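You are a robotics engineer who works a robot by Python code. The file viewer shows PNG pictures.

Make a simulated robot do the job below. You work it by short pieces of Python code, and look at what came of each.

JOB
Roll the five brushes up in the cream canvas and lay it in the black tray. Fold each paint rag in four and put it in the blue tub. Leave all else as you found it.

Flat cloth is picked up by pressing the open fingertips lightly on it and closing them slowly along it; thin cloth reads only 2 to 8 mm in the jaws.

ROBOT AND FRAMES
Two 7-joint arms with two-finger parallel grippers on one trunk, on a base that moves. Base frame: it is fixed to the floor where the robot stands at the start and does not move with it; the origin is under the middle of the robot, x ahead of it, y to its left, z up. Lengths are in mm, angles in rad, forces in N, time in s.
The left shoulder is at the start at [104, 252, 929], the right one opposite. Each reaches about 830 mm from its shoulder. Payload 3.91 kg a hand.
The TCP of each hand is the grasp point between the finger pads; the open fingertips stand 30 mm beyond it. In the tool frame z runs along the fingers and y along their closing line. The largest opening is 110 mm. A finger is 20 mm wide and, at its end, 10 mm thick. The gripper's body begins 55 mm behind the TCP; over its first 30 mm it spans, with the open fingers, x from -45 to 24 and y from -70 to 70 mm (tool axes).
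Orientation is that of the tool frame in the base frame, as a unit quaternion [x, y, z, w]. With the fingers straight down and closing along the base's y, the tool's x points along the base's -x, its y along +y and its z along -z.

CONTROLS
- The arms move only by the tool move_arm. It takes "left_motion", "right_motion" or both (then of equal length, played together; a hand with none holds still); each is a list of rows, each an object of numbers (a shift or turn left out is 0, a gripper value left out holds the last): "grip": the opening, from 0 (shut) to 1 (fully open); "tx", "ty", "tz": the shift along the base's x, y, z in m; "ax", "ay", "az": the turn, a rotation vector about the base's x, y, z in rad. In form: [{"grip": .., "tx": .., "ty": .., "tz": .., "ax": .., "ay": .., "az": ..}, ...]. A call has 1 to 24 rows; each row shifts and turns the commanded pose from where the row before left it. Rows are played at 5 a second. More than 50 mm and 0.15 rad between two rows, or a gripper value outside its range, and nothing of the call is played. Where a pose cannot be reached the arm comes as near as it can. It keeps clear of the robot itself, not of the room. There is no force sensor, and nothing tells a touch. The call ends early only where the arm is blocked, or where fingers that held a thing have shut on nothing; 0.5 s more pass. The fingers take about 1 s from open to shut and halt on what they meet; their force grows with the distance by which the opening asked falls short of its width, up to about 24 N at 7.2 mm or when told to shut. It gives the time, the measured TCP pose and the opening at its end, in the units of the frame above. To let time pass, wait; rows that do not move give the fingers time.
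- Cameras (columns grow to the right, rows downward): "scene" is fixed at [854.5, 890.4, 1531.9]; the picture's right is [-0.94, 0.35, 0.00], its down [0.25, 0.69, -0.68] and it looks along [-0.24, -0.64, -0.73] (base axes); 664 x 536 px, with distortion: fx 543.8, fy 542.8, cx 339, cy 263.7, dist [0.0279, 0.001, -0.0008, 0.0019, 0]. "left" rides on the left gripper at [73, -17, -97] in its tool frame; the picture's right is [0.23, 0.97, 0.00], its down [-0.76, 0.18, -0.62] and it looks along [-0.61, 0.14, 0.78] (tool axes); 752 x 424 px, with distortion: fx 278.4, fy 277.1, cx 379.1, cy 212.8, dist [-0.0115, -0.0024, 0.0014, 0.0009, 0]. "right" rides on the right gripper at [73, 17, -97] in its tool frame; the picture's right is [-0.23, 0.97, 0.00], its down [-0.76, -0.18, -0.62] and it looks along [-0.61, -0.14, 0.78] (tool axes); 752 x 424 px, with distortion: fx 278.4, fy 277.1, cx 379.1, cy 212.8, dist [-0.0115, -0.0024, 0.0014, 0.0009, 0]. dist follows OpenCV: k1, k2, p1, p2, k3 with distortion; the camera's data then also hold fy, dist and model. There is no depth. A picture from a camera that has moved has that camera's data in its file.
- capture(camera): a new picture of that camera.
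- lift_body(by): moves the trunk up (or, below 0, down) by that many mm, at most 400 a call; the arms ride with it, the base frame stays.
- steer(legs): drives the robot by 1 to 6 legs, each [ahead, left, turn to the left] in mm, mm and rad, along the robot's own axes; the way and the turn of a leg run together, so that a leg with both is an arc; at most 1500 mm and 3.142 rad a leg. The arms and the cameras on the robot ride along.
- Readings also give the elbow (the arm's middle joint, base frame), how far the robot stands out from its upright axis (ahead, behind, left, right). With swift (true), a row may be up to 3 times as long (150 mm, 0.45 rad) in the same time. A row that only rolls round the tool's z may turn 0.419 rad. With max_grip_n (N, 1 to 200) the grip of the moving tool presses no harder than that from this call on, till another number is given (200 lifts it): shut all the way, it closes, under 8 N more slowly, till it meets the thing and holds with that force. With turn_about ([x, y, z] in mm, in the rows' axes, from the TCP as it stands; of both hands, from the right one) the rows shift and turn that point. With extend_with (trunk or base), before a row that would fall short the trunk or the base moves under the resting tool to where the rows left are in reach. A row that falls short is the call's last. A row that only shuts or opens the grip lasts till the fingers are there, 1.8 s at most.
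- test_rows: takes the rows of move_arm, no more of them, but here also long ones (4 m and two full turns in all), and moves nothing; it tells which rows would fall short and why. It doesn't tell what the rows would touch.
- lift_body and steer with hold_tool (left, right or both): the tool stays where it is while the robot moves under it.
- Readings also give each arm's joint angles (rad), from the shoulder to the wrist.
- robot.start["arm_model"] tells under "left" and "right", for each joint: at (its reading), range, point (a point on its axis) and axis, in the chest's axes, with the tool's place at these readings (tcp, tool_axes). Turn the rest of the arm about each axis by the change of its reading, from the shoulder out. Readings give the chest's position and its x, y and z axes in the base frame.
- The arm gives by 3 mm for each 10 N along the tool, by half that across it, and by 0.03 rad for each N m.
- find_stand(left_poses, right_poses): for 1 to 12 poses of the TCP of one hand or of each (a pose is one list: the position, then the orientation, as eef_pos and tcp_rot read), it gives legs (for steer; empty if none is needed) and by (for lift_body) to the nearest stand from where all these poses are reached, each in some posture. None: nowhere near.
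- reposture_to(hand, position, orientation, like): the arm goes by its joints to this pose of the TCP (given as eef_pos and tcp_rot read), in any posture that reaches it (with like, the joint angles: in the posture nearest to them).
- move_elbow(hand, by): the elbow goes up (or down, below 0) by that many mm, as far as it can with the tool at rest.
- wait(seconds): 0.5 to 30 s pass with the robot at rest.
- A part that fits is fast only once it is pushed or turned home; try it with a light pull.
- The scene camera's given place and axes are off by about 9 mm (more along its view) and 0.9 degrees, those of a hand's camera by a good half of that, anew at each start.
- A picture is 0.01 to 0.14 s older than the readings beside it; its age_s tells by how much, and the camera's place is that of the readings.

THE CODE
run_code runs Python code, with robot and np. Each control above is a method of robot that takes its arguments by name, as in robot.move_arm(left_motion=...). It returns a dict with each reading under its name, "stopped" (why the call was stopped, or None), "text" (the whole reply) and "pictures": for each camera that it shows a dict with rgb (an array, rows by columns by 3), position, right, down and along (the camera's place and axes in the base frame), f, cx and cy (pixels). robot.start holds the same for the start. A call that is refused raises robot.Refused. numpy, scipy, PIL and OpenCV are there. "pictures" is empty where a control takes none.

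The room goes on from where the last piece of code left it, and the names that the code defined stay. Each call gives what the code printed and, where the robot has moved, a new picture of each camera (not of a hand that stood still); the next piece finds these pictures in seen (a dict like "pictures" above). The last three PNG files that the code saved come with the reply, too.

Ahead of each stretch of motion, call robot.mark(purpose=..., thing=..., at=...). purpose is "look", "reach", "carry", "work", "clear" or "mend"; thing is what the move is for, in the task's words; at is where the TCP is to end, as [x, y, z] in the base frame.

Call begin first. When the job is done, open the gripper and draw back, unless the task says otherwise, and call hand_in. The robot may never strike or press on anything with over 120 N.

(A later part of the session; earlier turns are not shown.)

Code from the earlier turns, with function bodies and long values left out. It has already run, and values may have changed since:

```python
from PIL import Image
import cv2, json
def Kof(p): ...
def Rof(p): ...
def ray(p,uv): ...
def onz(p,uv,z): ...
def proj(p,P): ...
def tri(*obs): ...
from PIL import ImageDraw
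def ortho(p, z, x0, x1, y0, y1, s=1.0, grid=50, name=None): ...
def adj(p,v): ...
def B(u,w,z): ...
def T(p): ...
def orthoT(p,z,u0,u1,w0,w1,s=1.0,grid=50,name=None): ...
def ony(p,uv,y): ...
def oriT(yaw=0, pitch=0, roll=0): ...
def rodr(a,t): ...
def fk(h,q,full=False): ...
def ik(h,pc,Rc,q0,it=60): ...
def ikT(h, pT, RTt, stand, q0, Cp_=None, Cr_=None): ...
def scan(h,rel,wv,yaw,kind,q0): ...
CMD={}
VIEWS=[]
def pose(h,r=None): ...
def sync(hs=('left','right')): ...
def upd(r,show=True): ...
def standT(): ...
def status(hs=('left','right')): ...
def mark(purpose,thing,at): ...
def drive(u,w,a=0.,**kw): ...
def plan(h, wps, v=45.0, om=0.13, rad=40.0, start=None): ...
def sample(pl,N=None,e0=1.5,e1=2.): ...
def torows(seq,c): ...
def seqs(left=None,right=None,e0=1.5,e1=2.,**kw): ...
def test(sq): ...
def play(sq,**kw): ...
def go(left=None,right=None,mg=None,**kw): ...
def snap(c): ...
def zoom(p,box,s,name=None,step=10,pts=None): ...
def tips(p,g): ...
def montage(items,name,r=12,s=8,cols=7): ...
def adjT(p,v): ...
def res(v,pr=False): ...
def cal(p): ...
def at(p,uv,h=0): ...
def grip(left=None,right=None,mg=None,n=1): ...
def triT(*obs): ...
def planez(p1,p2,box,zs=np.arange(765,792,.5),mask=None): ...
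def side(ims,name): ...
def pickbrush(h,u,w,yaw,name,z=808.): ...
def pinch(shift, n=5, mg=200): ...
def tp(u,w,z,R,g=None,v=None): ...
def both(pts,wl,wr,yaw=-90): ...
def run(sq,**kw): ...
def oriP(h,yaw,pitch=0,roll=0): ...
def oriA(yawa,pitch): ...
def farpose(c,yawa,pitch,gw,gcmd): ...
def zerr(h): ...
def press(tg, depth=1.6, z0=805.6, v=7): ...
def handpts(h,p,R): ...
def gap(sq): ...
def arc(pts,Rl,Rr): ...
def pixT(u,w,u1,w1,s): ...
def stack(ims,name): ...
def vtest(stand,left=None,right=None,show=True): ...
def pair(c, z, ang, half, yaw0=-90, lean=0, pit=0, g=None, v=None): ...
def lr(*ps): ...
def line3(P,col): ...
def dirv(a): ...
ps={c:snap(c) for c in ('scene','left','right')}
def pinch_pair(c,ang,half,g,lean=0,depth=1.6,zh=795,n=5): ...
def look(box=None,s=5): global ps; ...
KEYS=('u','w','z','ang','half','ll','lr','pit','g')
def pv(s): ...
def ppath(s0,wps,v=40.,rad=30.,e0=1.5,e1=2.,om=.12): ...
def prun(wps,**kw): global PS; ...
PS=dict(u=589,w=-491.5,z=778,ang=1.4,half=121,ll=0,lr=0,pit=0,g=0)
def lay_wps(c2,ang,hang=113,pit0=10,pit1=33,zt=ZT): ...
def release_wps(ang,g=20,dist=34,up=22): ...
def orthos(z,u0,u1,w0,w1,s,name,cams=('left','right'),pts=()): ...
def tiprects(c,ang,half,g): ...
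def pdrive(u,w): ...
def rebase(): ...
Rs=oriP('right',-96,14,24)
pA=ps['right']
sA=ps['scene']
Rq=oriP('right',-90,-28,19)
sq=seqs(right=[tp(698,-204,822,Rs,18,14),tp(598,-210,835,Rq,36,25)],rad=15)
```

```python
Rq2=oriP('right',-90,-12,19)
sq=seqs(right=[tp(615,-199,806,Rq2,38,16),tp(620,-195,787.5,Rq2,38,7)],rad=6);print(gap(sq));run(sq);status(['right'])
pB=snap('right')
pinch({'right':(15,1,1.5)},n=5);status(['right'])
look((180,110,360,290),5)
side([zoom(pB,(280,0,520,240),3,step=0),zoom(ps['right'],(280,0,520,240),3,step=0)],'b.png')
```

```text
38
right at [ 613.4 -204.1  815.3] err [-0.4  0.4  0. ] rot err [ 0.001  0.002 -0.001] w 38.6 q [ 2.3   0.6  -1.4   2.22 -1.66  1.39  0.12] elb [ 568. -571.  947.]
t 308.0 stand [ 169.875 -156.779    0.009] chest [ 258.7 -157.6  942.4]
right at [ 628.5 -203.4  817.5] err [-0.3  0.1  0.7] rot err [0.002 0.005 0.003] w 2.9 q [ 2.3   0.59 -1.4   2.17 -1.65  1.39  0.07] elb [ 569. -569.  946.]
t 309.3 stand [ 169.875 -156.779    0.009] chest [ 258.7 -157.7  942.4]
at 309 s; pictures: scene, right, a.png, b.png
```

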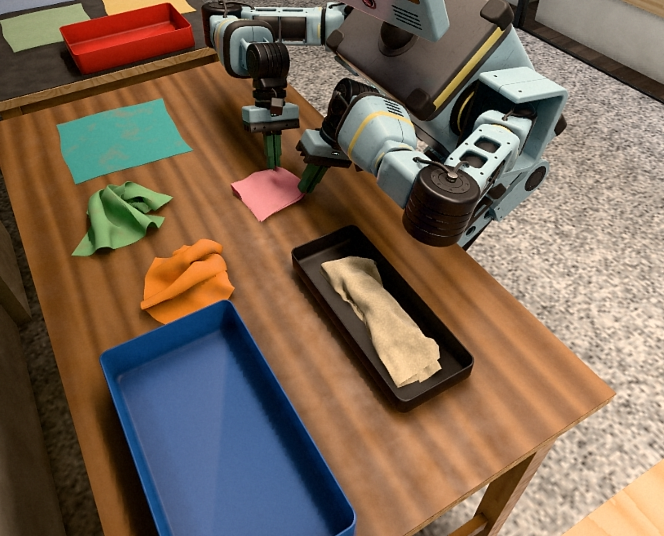

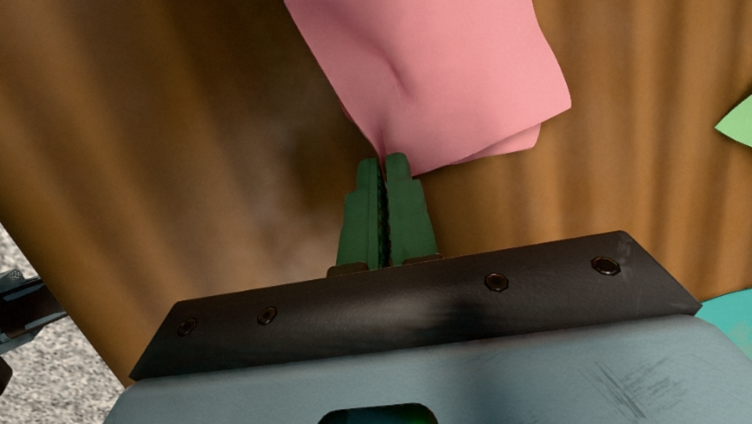

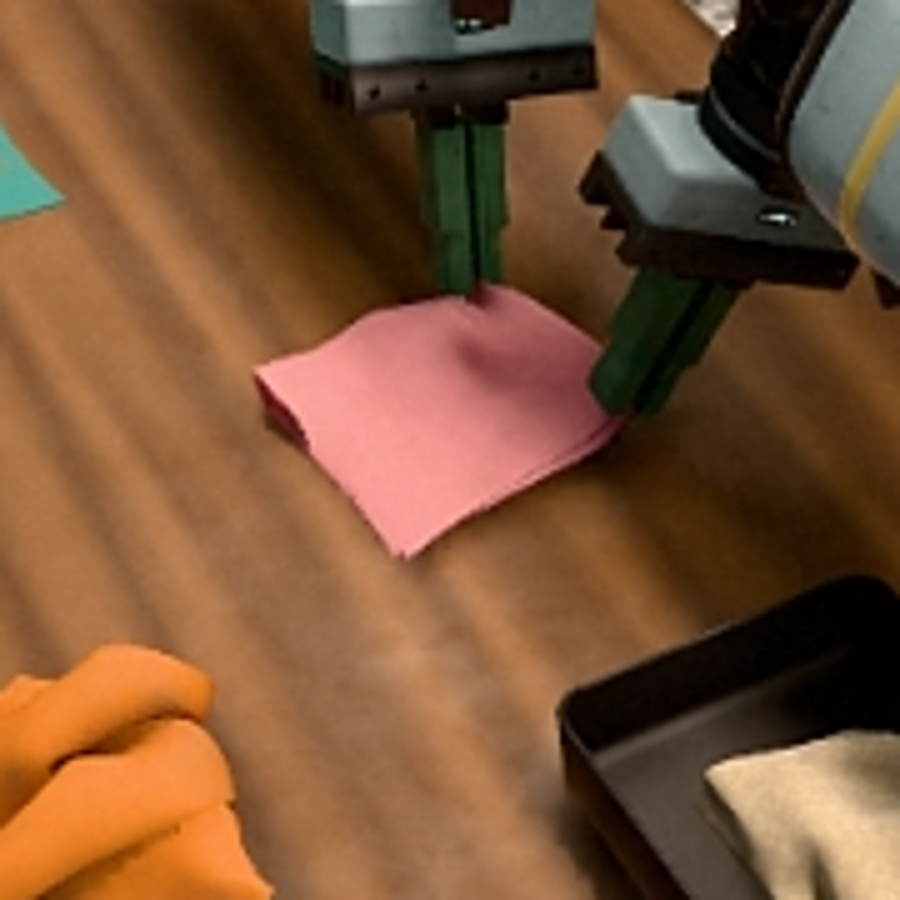

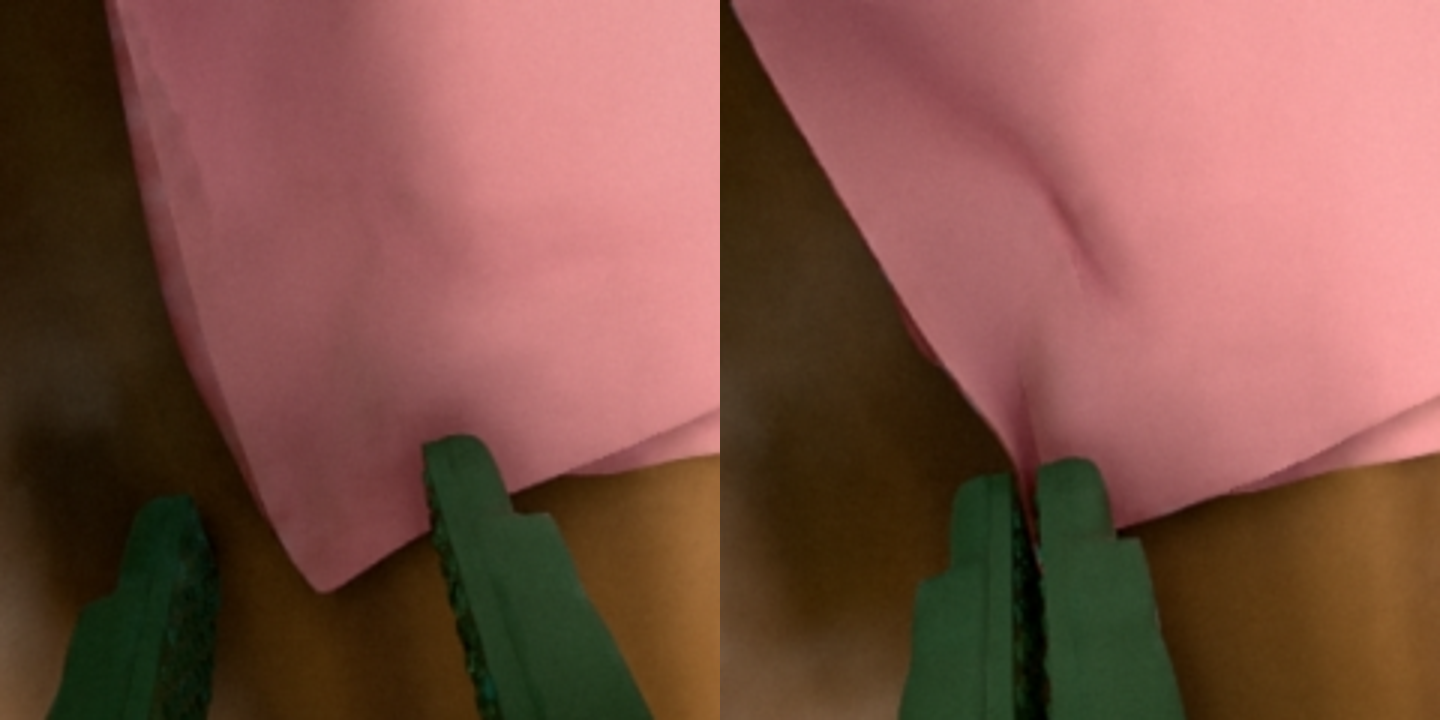

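```python
mark('carry','pink paint rag',(935,430,825))
PS.update(u=650,w=-141,z=835,ang=0,half=52.5,ll=10,lr=19,pit=-24,g=0)
P=pv([PS[k] for k in KEYS])
sq1=seqs(left=[P['left']],right=[P['right']],v=18,e1=.01)
c0={h:list(CMD[h]) for h in CMD}
sq2,cur=ppath(PS,[dict(c=(700,-141),z=900,pit=-22,v=24),dict(c=(790,-141),z=972,pit=-28,v=28)],e0=.01)
sq={h:sq1[h]+sq2[h] for h in sq1};print(gap(sq),len(sq['left']));run(sq);PS=cur;status()
look((130,70,310,250),5);
```

```text
37 13
left at [776.2 -82.5 998.2] err [-0.2  0.8 -0. ] rot err [-0.002 -0.001 -0.   ] w 6.2 q [ 2.63  0.43 -1.37  1.55  1.55 -1.56 -0.47] elb [ 564.  208. 1050.]
right at [ 776.4 -202.2  997.8] err [-0.3  1.   0.7] rot err [-0.005 -0.001  0.002] w 2.8 q [ 2.57  0.43 -1.3   1.57 -1.59  1.47 -0.47] elb [ 573. -520. 1033.]
t 312.4 stand [ 169.875 -156.779    0.009] chest [ 258.5 -157.5  942.8]
at 313 s; pictures: scene, right, left, a.png
```

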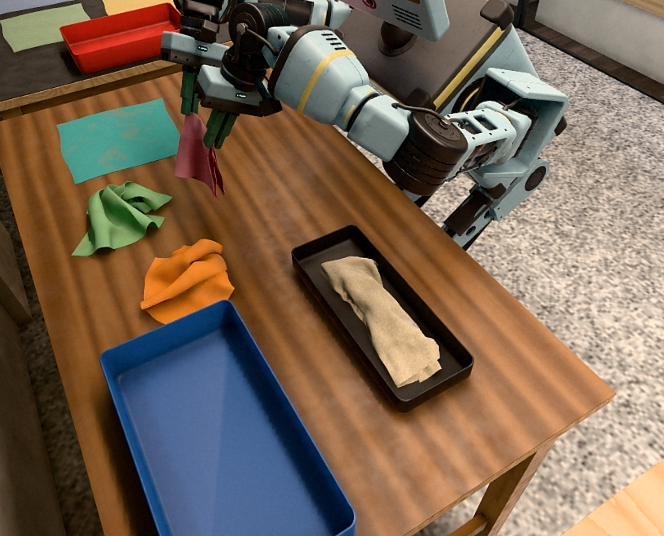

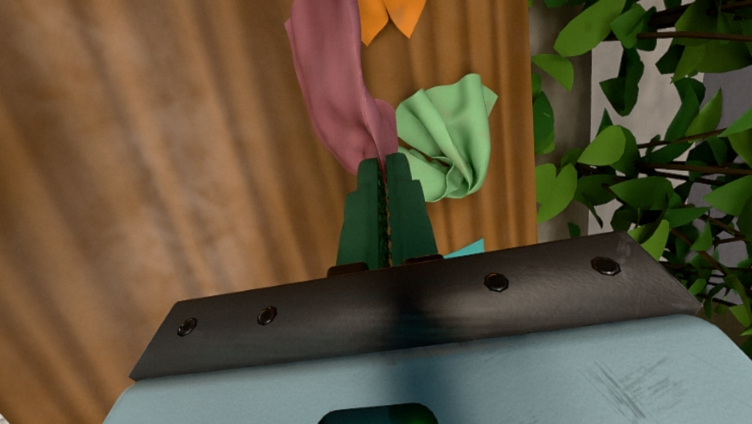

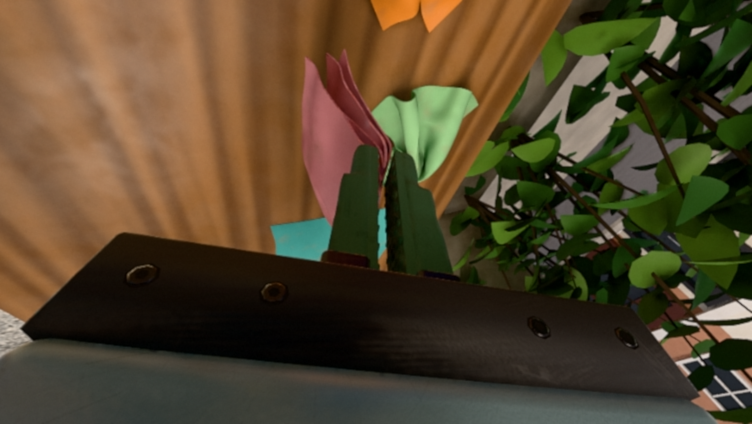

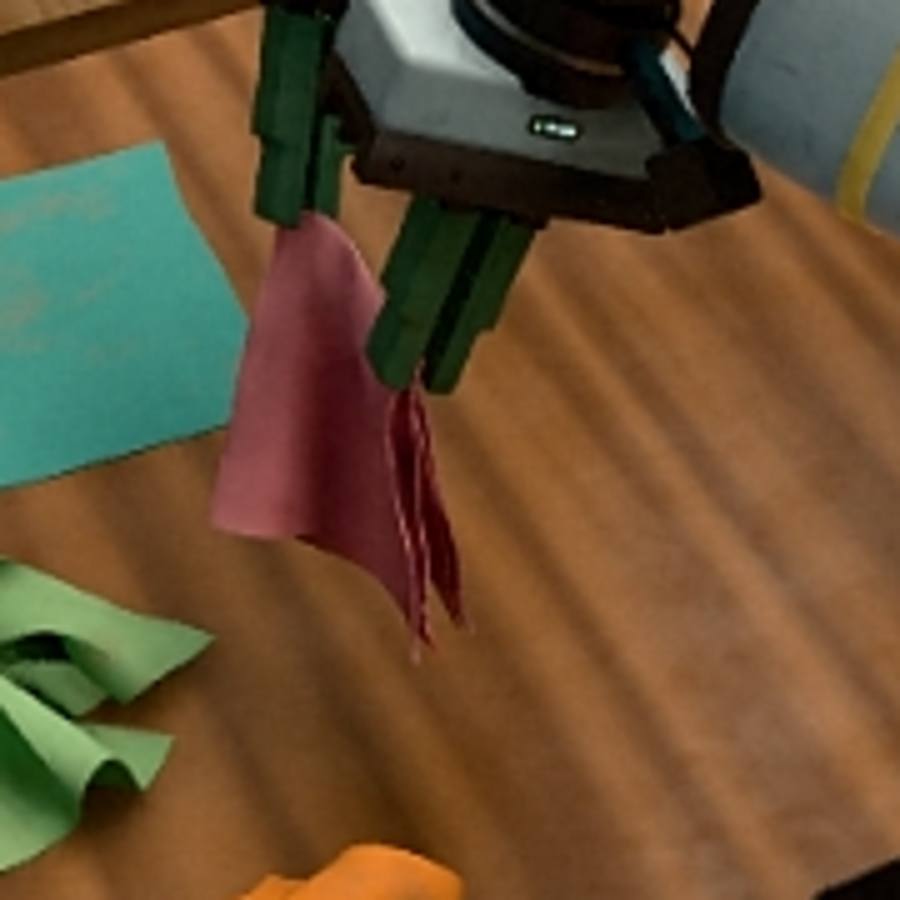

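```python
pdrive(254,360);rebase();status()
wps=[dict(c=(1030,392),z=965,pit=-40,ang=0,v=32),dict(c=(1050,388),z=912,pit=-42,v=18)]
sq,cur=ppath(PS,wps+[dict(c=(1028,390),z=886,pit=-40,v=14),dict(c=(985,393),z=850,pit=-30,v=16),dict(c=(943,396),z=800,pit=-16,v=14)]);print(test(sq))
look((100,250,400,536),3)
orthoT(cal(ps['scene']),840,850,1110,110,560,2,20,'b.png');
```

```text
STOPPED: stopped in leg 1: the robot was blocked (the scanner: something stands in the base's way); the commanded pose is now the measured one 
 time_s: 322.2
left_eef_pos: [769.4, 528.1, 998.1]
left_tcp_rot: [0.639, 0.727, 0.126, 0.218]
left_gripper_width: 6.2
left_joint angles: [2.632, 0.429, -1.37, 1.552, 1.548, -1.562, -0.466]
left_elbow: [510.0, 777.9, 1049.9]
right_eef_pos: [790.4, 409.3, 997.3]
right_tcp_rot: [0.586, 0.759, 0.284, 0.032]
right_gripper_width: 2.8
right_joint angles: [2.567, 0.431, -1.302, 1.566, -1.59, 1.47, -0.468]
right_elbow: [643.9, 61.9, 1032.0]
trunk travel left (down, up): [-190.0, 324.0]
robot x, y, heading: [184.3, 347.4, 0.175]
stands out: [640.0, 320.0, 440.0, 440.0]
chest position: [271.9, 366.3, 942.9]
chest axes: [[0.7592, 0.1354, -0.6366], [-0.1756, 0.9845, 0.0], [0.6267, 0.1118, 0.7712]]
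stopped in leg 1: the robot was blocked (the scanner: something stands in the base's way); the commanded pose is now the measured one
stopped in leg 1: the robot was blocked (the scanner: something stands in the base's way); the commanded pose is now the measured one [ 75.898 463.779]
left at [854.3 375.6 998.1] err [ 0.   0.1 -0.1] rot err [-0.003 -0.001  0.001] w 6.2 q [ 2.63  0.43 -1.37  1.55  1.55 -1.56 -0.47] elb [ 646.  669. 1050.]
right at [852.8 254.9 997.3] err [ 0.  -0.5  0.2] rot err [-0.004 -0.    -0.001] w 2.8 q [ 2.57  0.43 -1.3   1.57 -1.59  1.47 -0.47] elb [ 644.  -59. 1032.]
t 322.2 stand [245.773 307.     -0.012] chest [335.4 309.3 942.9]
every row is in reach
at 323 s; pictures: scene, right, left, a.png, b.png
```

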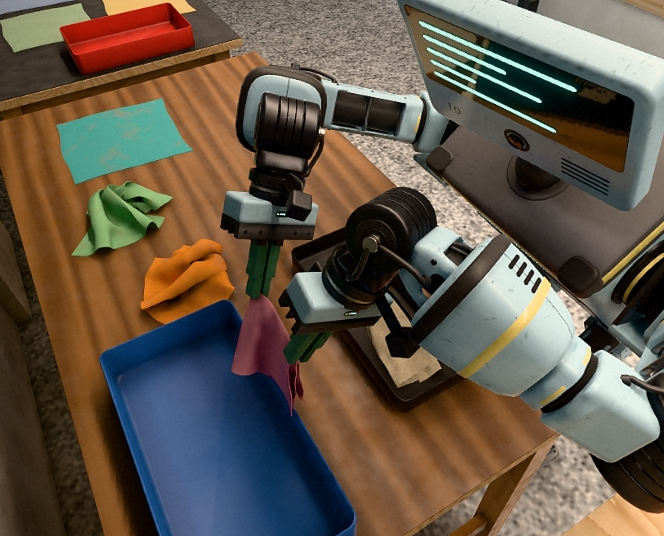

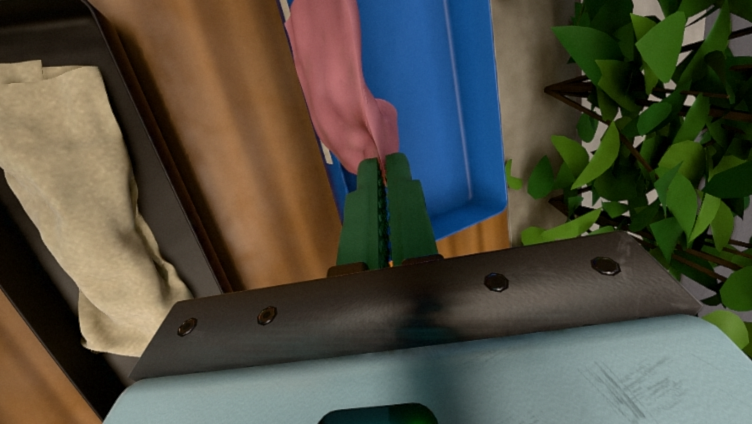

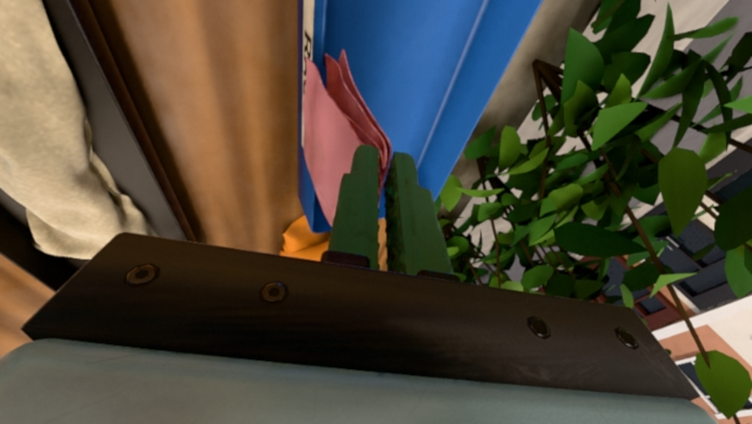

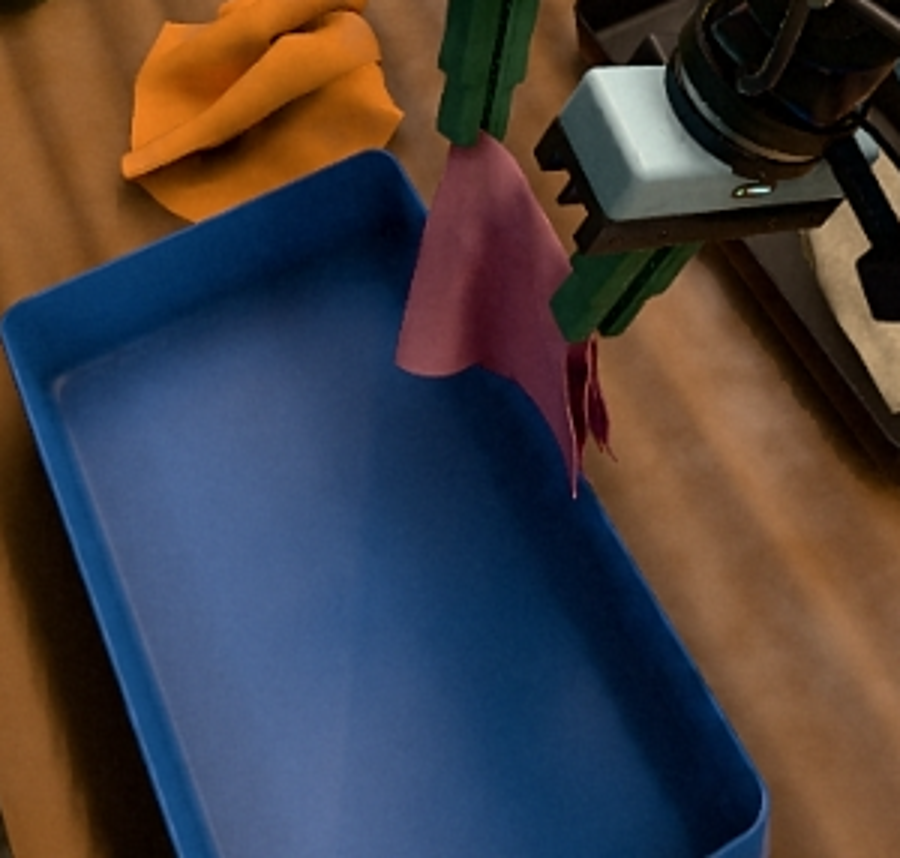

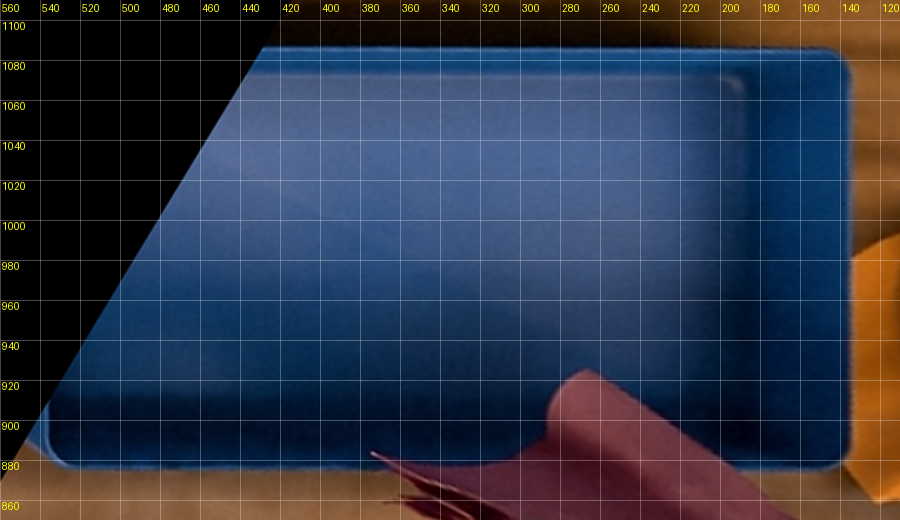

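```python
prun(wps);status()
look((60,250,400,536),3);
```

```text
rows 11 gap 42
left at [1030.3  445.6  933.7] err [-0.1 -0.1 -0.4] rot err [-0.005  0.    -0.001] w 6.2 q [ 2.45  0.39 -1.45  1.1   1.3  -1.16 -0.87] elb [667. 657. 994.]
right at [1031.6  325.   933.2] err [ 0.5 -0.8  0.1] rot err [-0.004  0.002 -0.   ] w 2.7 q [ 2.43  0.01 -1.39  0.77 -1.82  1.07 -0.91] elb [676.  80. 992.]
t 325.2 stand [245.773 307.     -0.012] chest [335.5 309.2 942.7]
at 325 s; pictures: scene, right, left, a.png
```

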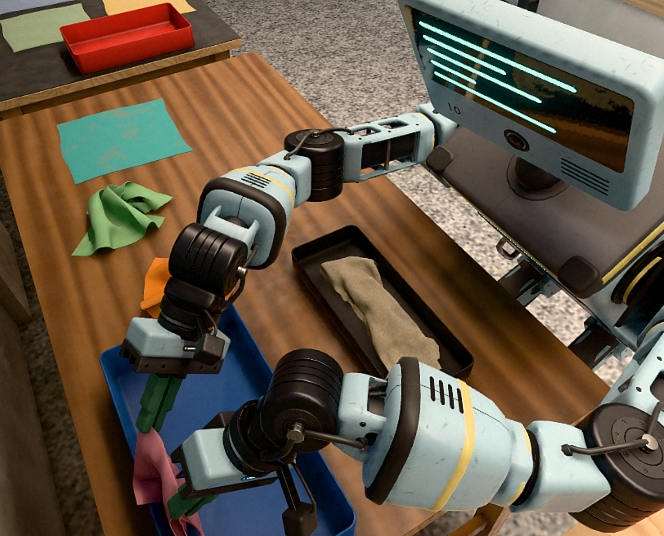

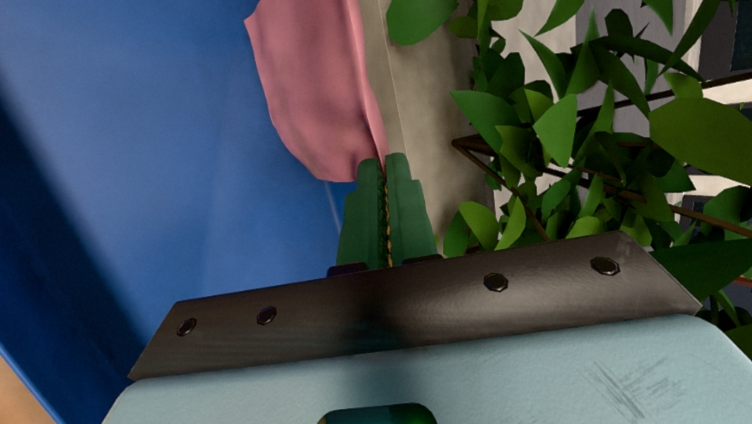

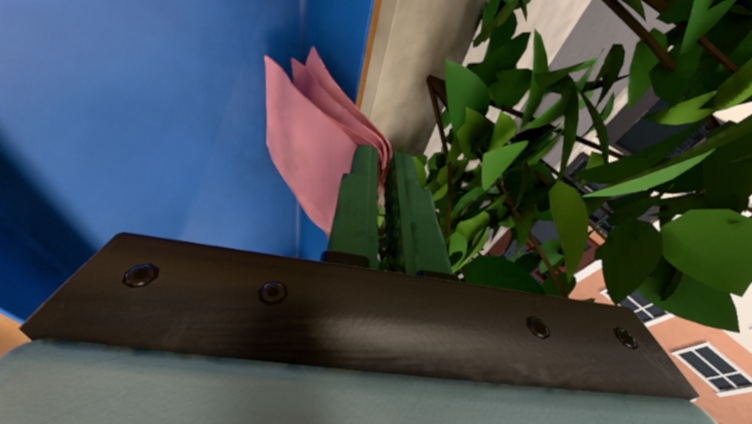

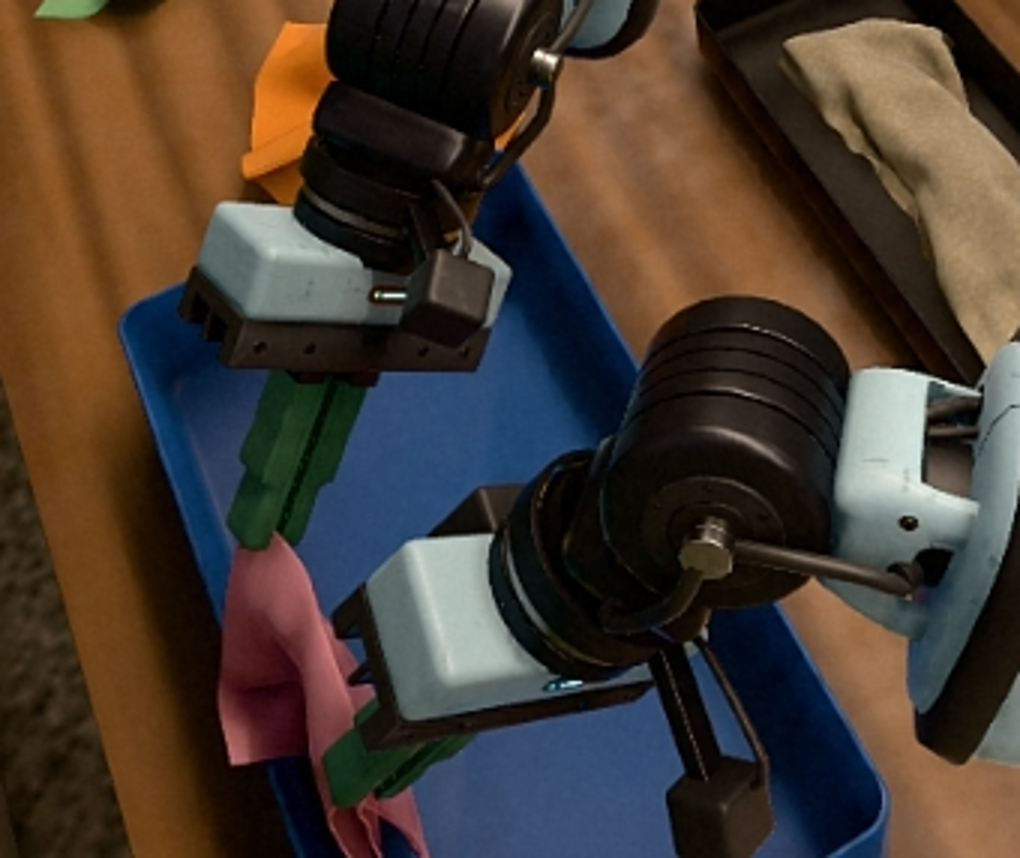

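```python
prun([dict(c=(1022,390),z=890,pit=-40,v=14),dict(c=(982,393),z=855,pit=-31,v=16),dict(c=(940,396),z=802,pit=-16,v=14)],rad=15);status()
look((100,280,400,536),3);
```

```text
rows 12 gap 42
left at [932.  453.5 830.1] err [-0.2 -0.2 -0.4] rot err [-0.004  0.001  0.004] w 6.2 q [ 2.34  0.51 -1.46  1.34  1.53 -1.43 -0.75] elb [659. 694. 959.]
right at [932.3 333.3 829.6] err [ 0.1 -0.4  0.3] rot err [-0.     0.001  0.   ] w 2.7 q [ 2.3   0.12 -1.39  1.07 -1.64  1.32 -0.67] elb [681.  44. 949.]
t 328.2 stand [245.773 307.     -0.012] chest [335.4 309.3 942.9]
at 329 s; pictures: scene, right, left, a.png
```

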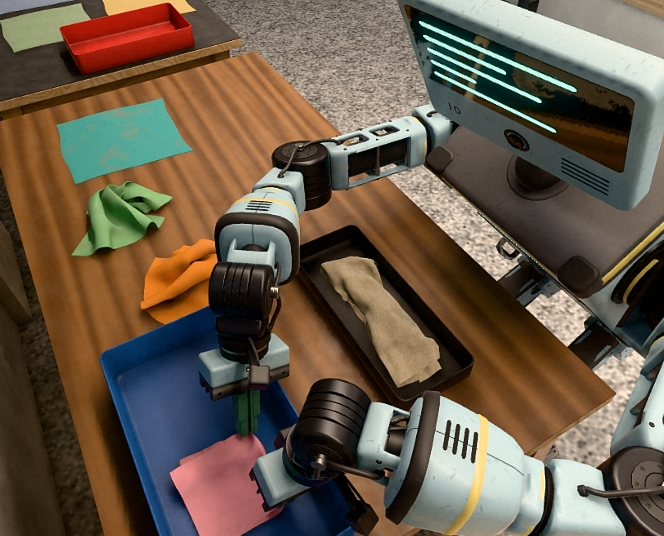

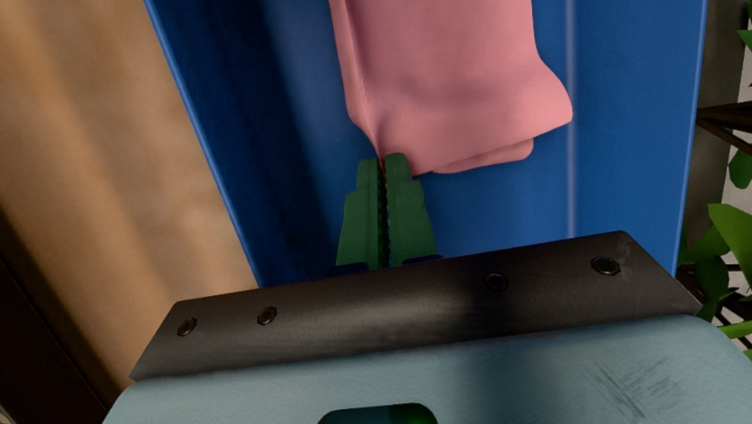

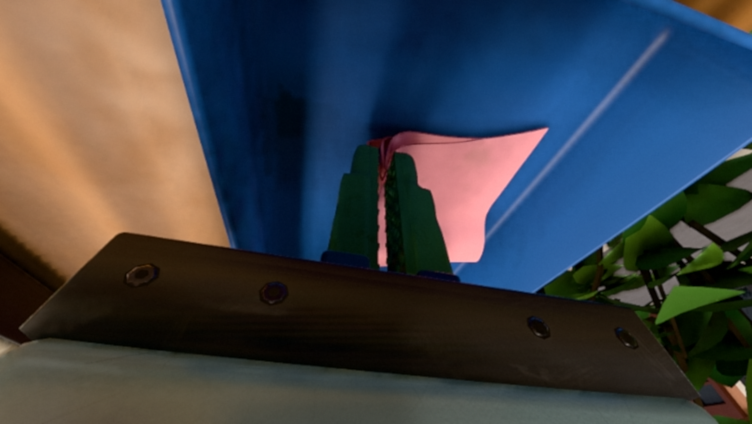

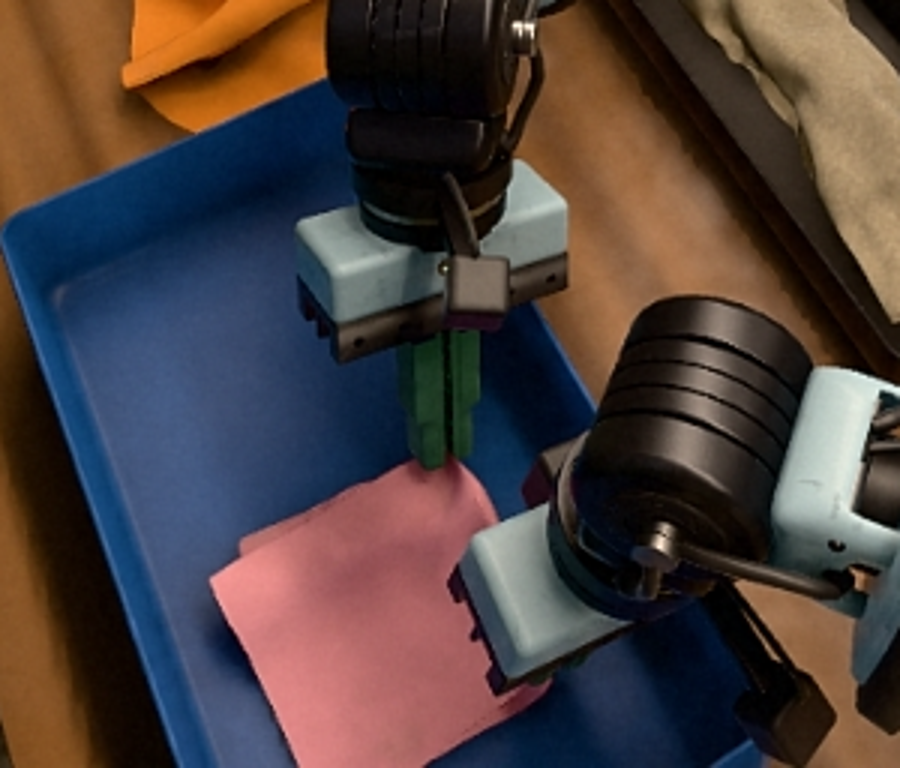

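```python
PS['g']=5
wps=[dict(g=24,z=803,v=1),dict(c=(925,396),z=822,half=60,v=12),dict(c=(915,390),z=885,half=70,pit=-18,v=28)]
mark('clear','pink paint rag',pair((915,390),885,0,70,lean=(10,19),pit=-18)['left'][0])
prun(wps,rad=6,e0=1);status()
look((100,280,400,536),3)
orthos(790,870,1090,290,500,2.4,'b.png',cams=('scene','left','right'))
```

```text
rows 9 gap 42
left at [905.7 465.2 913. ] err [-0.5 -0.  -0.2] rot err [-0.001  0.006  0.004] w 23.0 q [ 2.47  0.56 -1.41  1.41  1.59 -1.54 -0.71] elb [645. 709. 998.]
right at [906.4 309.5 912.8] err [ 0.1 -0.7  0.8] rot err [-0.004  0.006 -0.002] w 22.5 q [ 2.42  0.2  -1.33  1.21 -1.59  1.44 -0.61] elb [675.  15. 990.]
t 331.2 stand [245.773 307.     -0.012] chest [335.5 309.2 942.7]
at 331 s; pictures: scene, right, left, a.png, b.png
```

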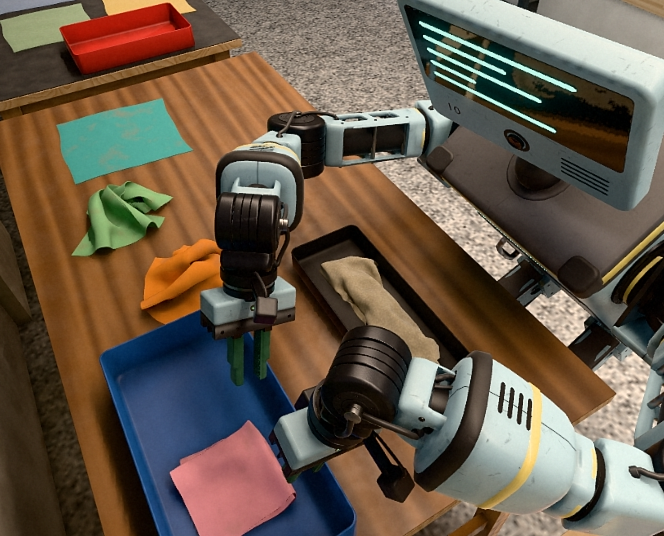

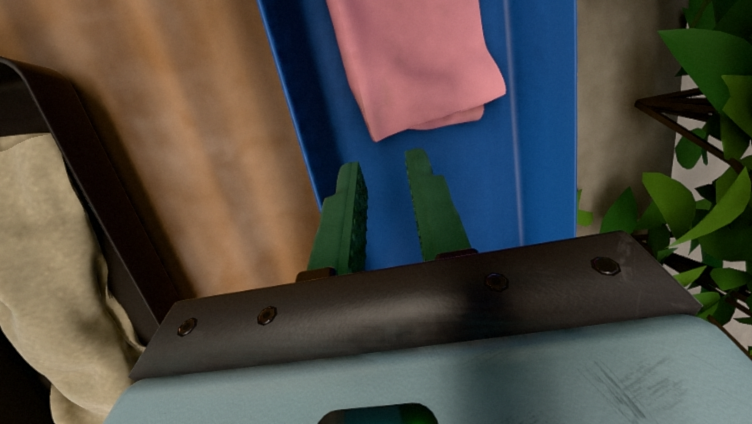

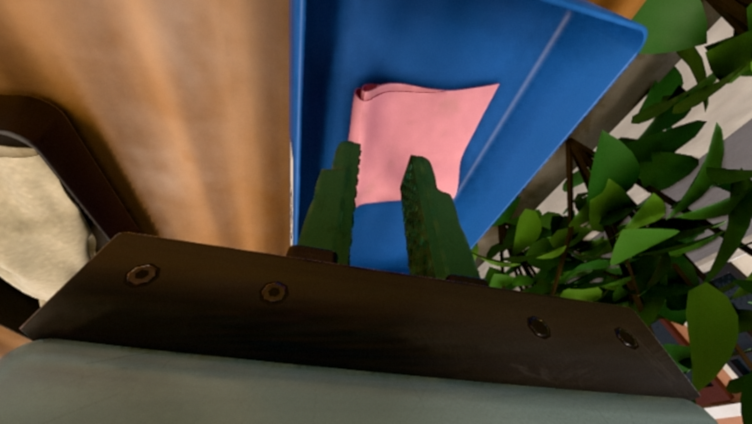

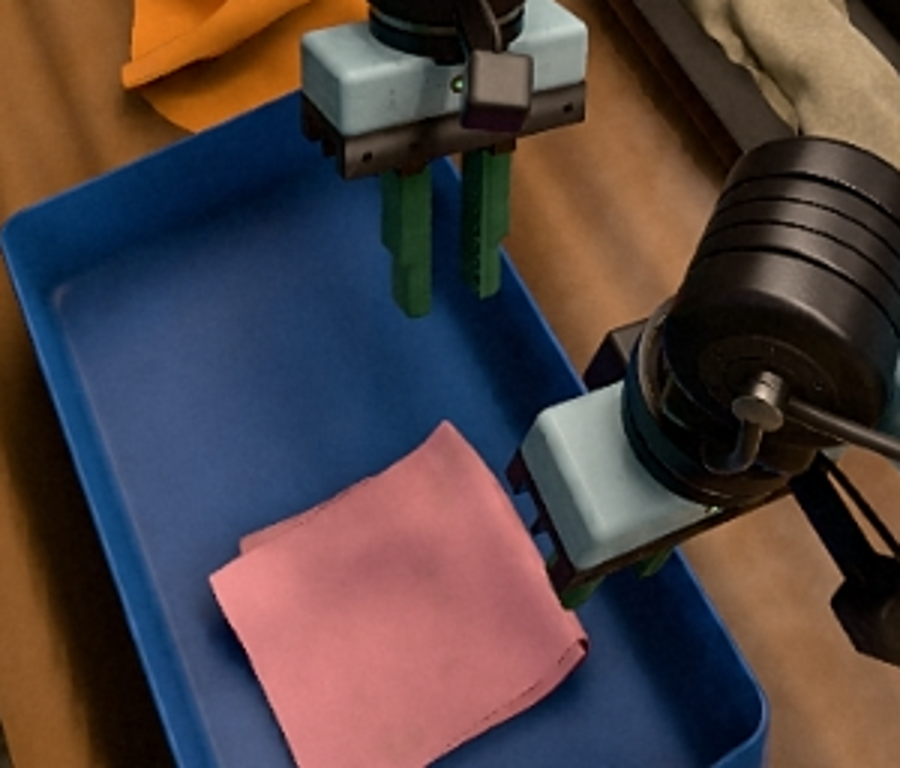

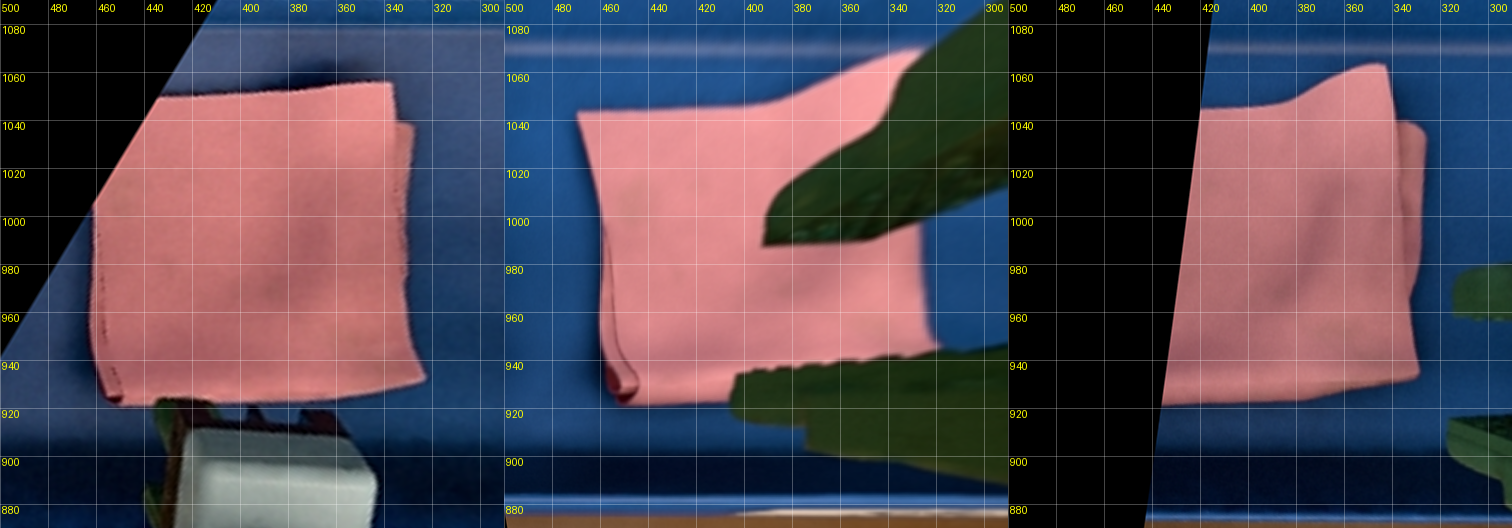

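```python
print('top fold corner',triT((ps['right'],(506,93)),(ps['scene'],(170,473.3))),'apex',triT((ps['right'],(376,142)),(ps['scene'],(248.7,420.3))),'near left',triT((ps['left'],(356,93)),(ps['scene'],(295.5,494))))
def bestviews(c,z=800,n=6,r=110):
    out=[]
    for i,v in enumerate(VIEWS):
        if v['cam']=='scene': continue
        p=cal(v);P=np.array([B(c[0]+a,c[1]+b,z) for a,b in ((0,0),(r,0),(-r,0),(0,r),(0,-r))])
        if ((P-np.array(p['position']))@np.array(p['along'])).min()<30: continue
        uv=proj(p,P);hsv=cv2.cvtColor(v['rgb'],cv2.COLOR_RGB2HSV)
        x0,y0=np.clip(uv.min(0)-15,0,[752,424]).astype(int);x1,y1=np.clip(uv.max(0)+15,0,[752,424]).astype(int)
        if x1-x0<20 or y1-y0<20: continue
        sub=hsv[y0:y1,x0:x1].astype(int)
        m=((sub[...,0]>8)&(sub[...,0]<22)&(sub[...,1]>150)&(sub[...,2]>200)) if c[1]>-100 else ((sub[...,0]>38)&(sub[...,0]<62)&(sub[...,1]>50)&(sub[...,1]<150)&(sub[...,2]>140))
        out.append((m.sum(),i,(x0,y0,x1,y1)))
    out.sort(reverse=True);return out[:n]
for c,name in (((917,9),'a.png'),((963,-233),'b.png')):
    bv=bestviews(c,n=12);print([(a,b) for a,b,_ in bv]);im=Image.new('RGB',(1500,1000))
    for k,(a,i,box) in enumerate(bv[::2]):
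        t=Image.fromarray(VIEWS[i]['rgb']).crop(box);s=500/max(t.size);t=t.resize((int(t.width*s),int(t.height*s)),Image.BICUBIC);ImageDraw.Draw(t).text((2,2),str(i));im.paste(t,(500*(k%3),500*(k//3)))
    im.save(name)
```

```text
top fold corner (array([1055.2,  343.9,  800.4]), [1.0, 1.0]) apex (array([932.8, 329.1, 799.1]), [0.3, 0.3]) near left (array([922.1, 452.4, 793.7]), [1.4, 1.4])
[(np.int64(22147), 45), (np.int64(14471), 137), (np.int64(12035), 48), (np.int64(11442), 186), (np.int64(9464), 192), (np.int64(8960), 199), (np.int64(8706), 66), (np.int64(8380), 195), (np.int64(8129), 51), (np.int64(7913), 64), (np.int64(7673), 189), (np.int64(6748), 130)]
[(np.int64(17087), 140), (np.int64(16097), 149), (np.int64(12836), 147), (np.int64(12276), 187), (np.int64(12133), 142), (np.int64(11628), 146), (np.int64(9537), 171), (np.int64(9311), 190), (np.int64(9204), 143), (np.int64(9176), 184), (np.int64(9114), 144), (np.int64(8022), 46)]
at 331 s; pictures: a.png, b.png
```

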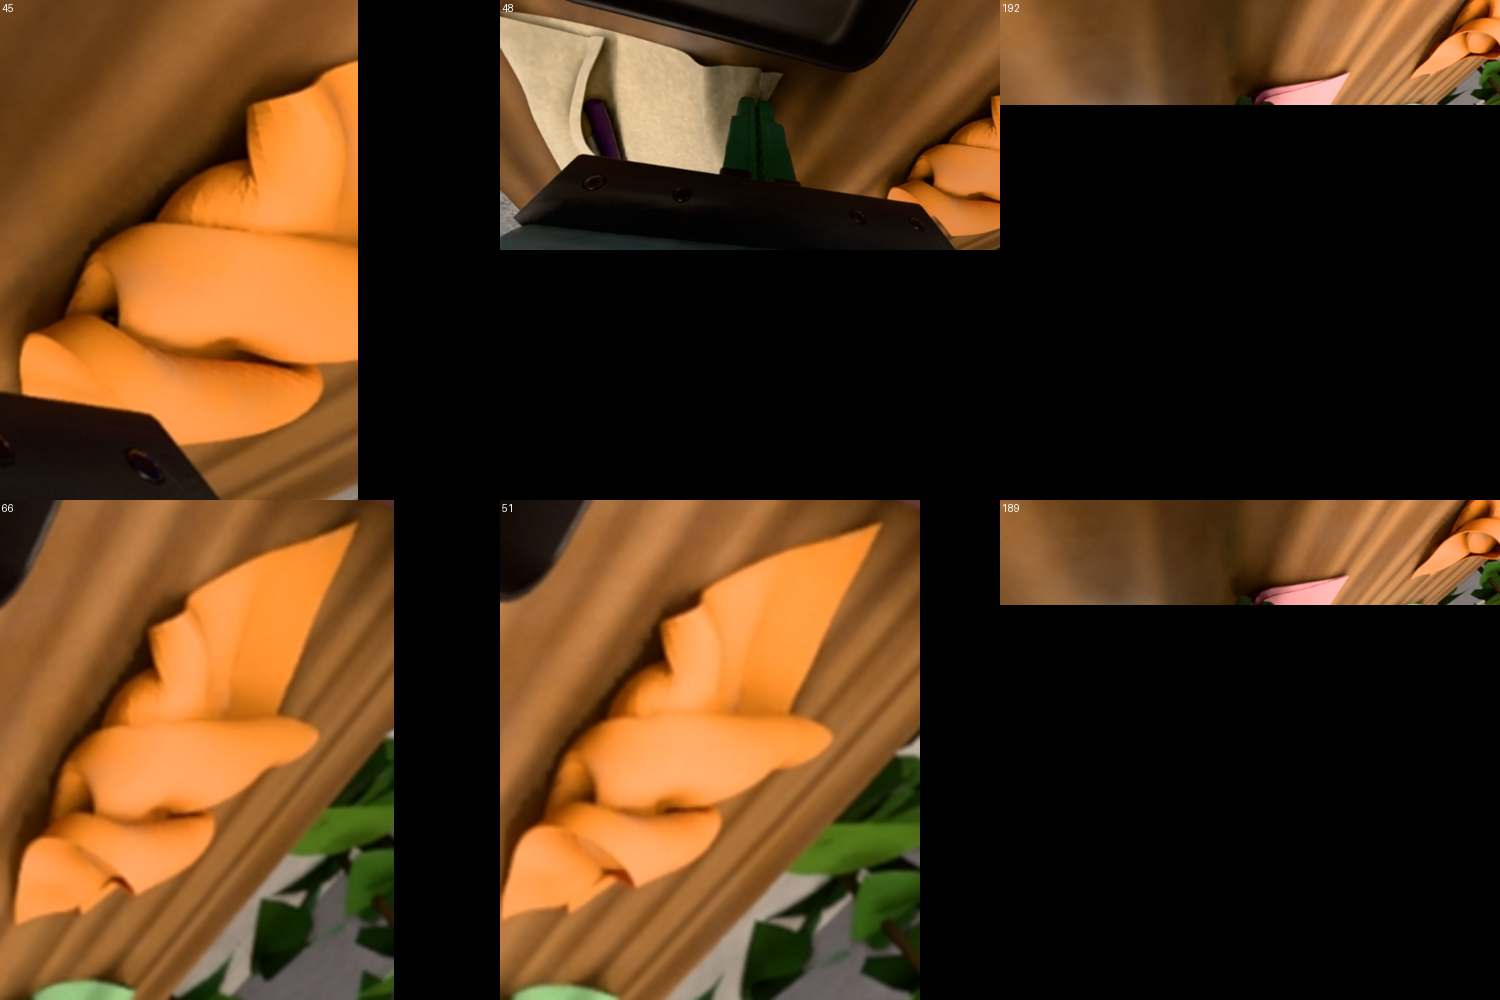

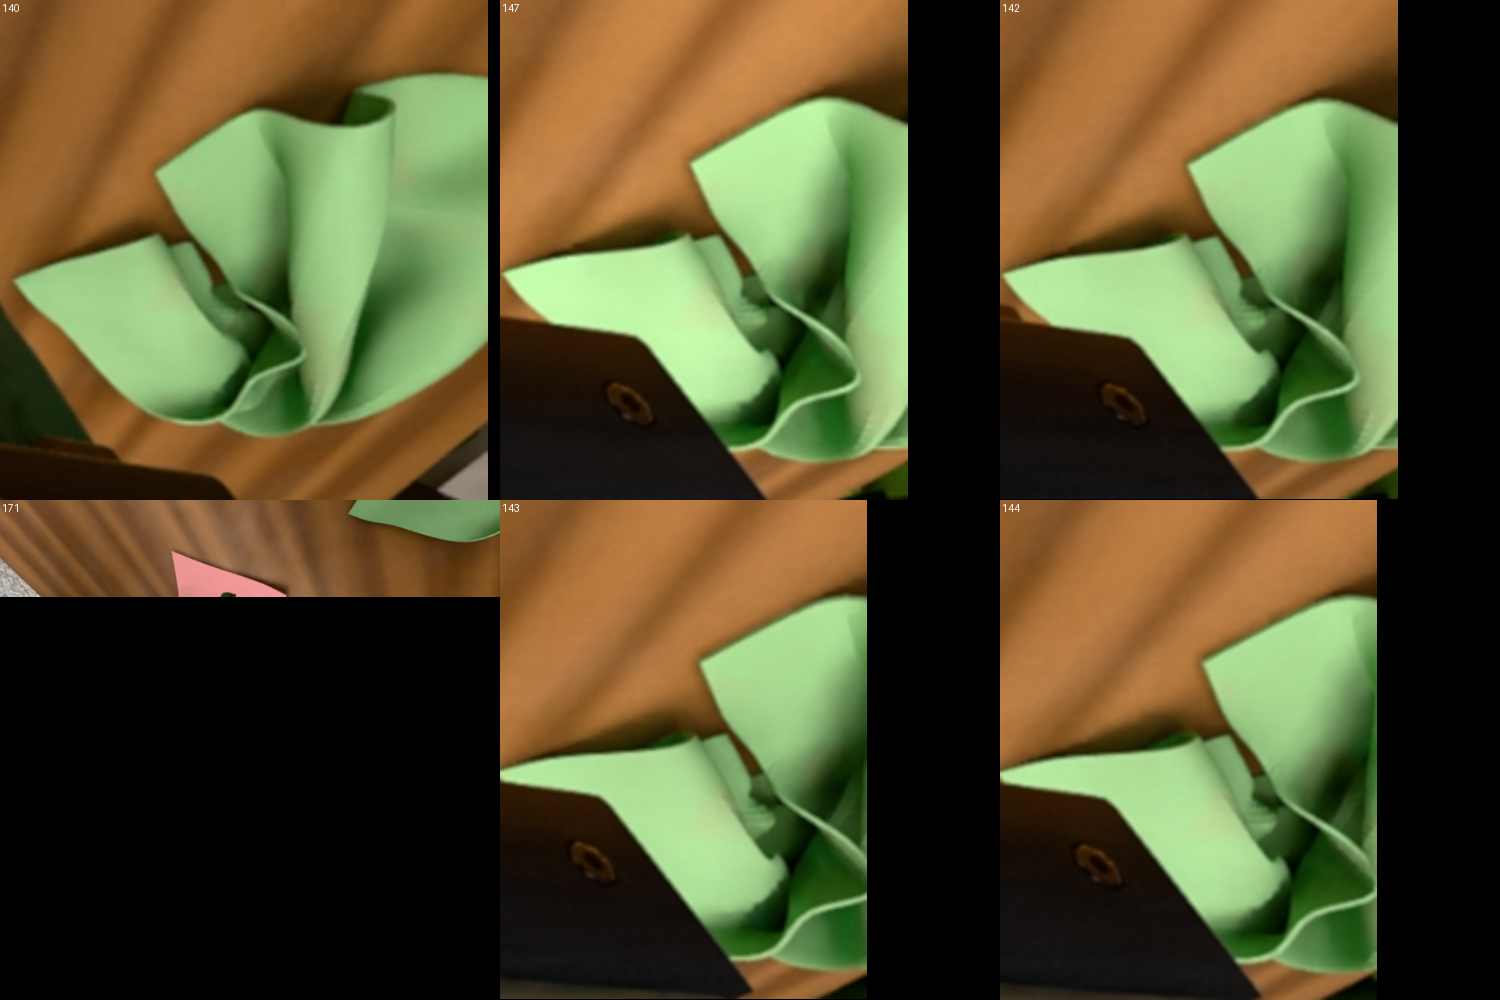

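```python
mark('reach','orange paint rag',(888,-75,810))
pdrive(240,-70);rebase();status()
look((110,150,290,330),5)
zoom(ps['left'],(200,0,600,300),3,'b.png',step=20);zoom(ps['right'],(200,0,600,300),3,'c.png',step=20);
```

```text
None [  -5.221 -375.497]
left at [896.7  95.  913.2] err [-0.2  0.4  0. ] rot err [-0.005 -0.002  0.003] w 23.0 q [ 2.47  0.56 -1.41  1.42  1.59 -1.54 -0.71] elb [633. 338. 997.]
right at [898.9 -60.7 912.4] err [ 0.1 -0.2  0.4] rot err [-0.005  0.007 -0.003] w 22.5 q [ 2.42  0.2  -1.33  1.21 -1.59  1.44 -0.61] elb [ 670. -357.  990.]
t 334.9 stand [240.552 -68.497  -0.001] chest [328.1 -67.4 942.6]
at 335 s; pictures: scene, right, left, a.png, b.png, c.png
```

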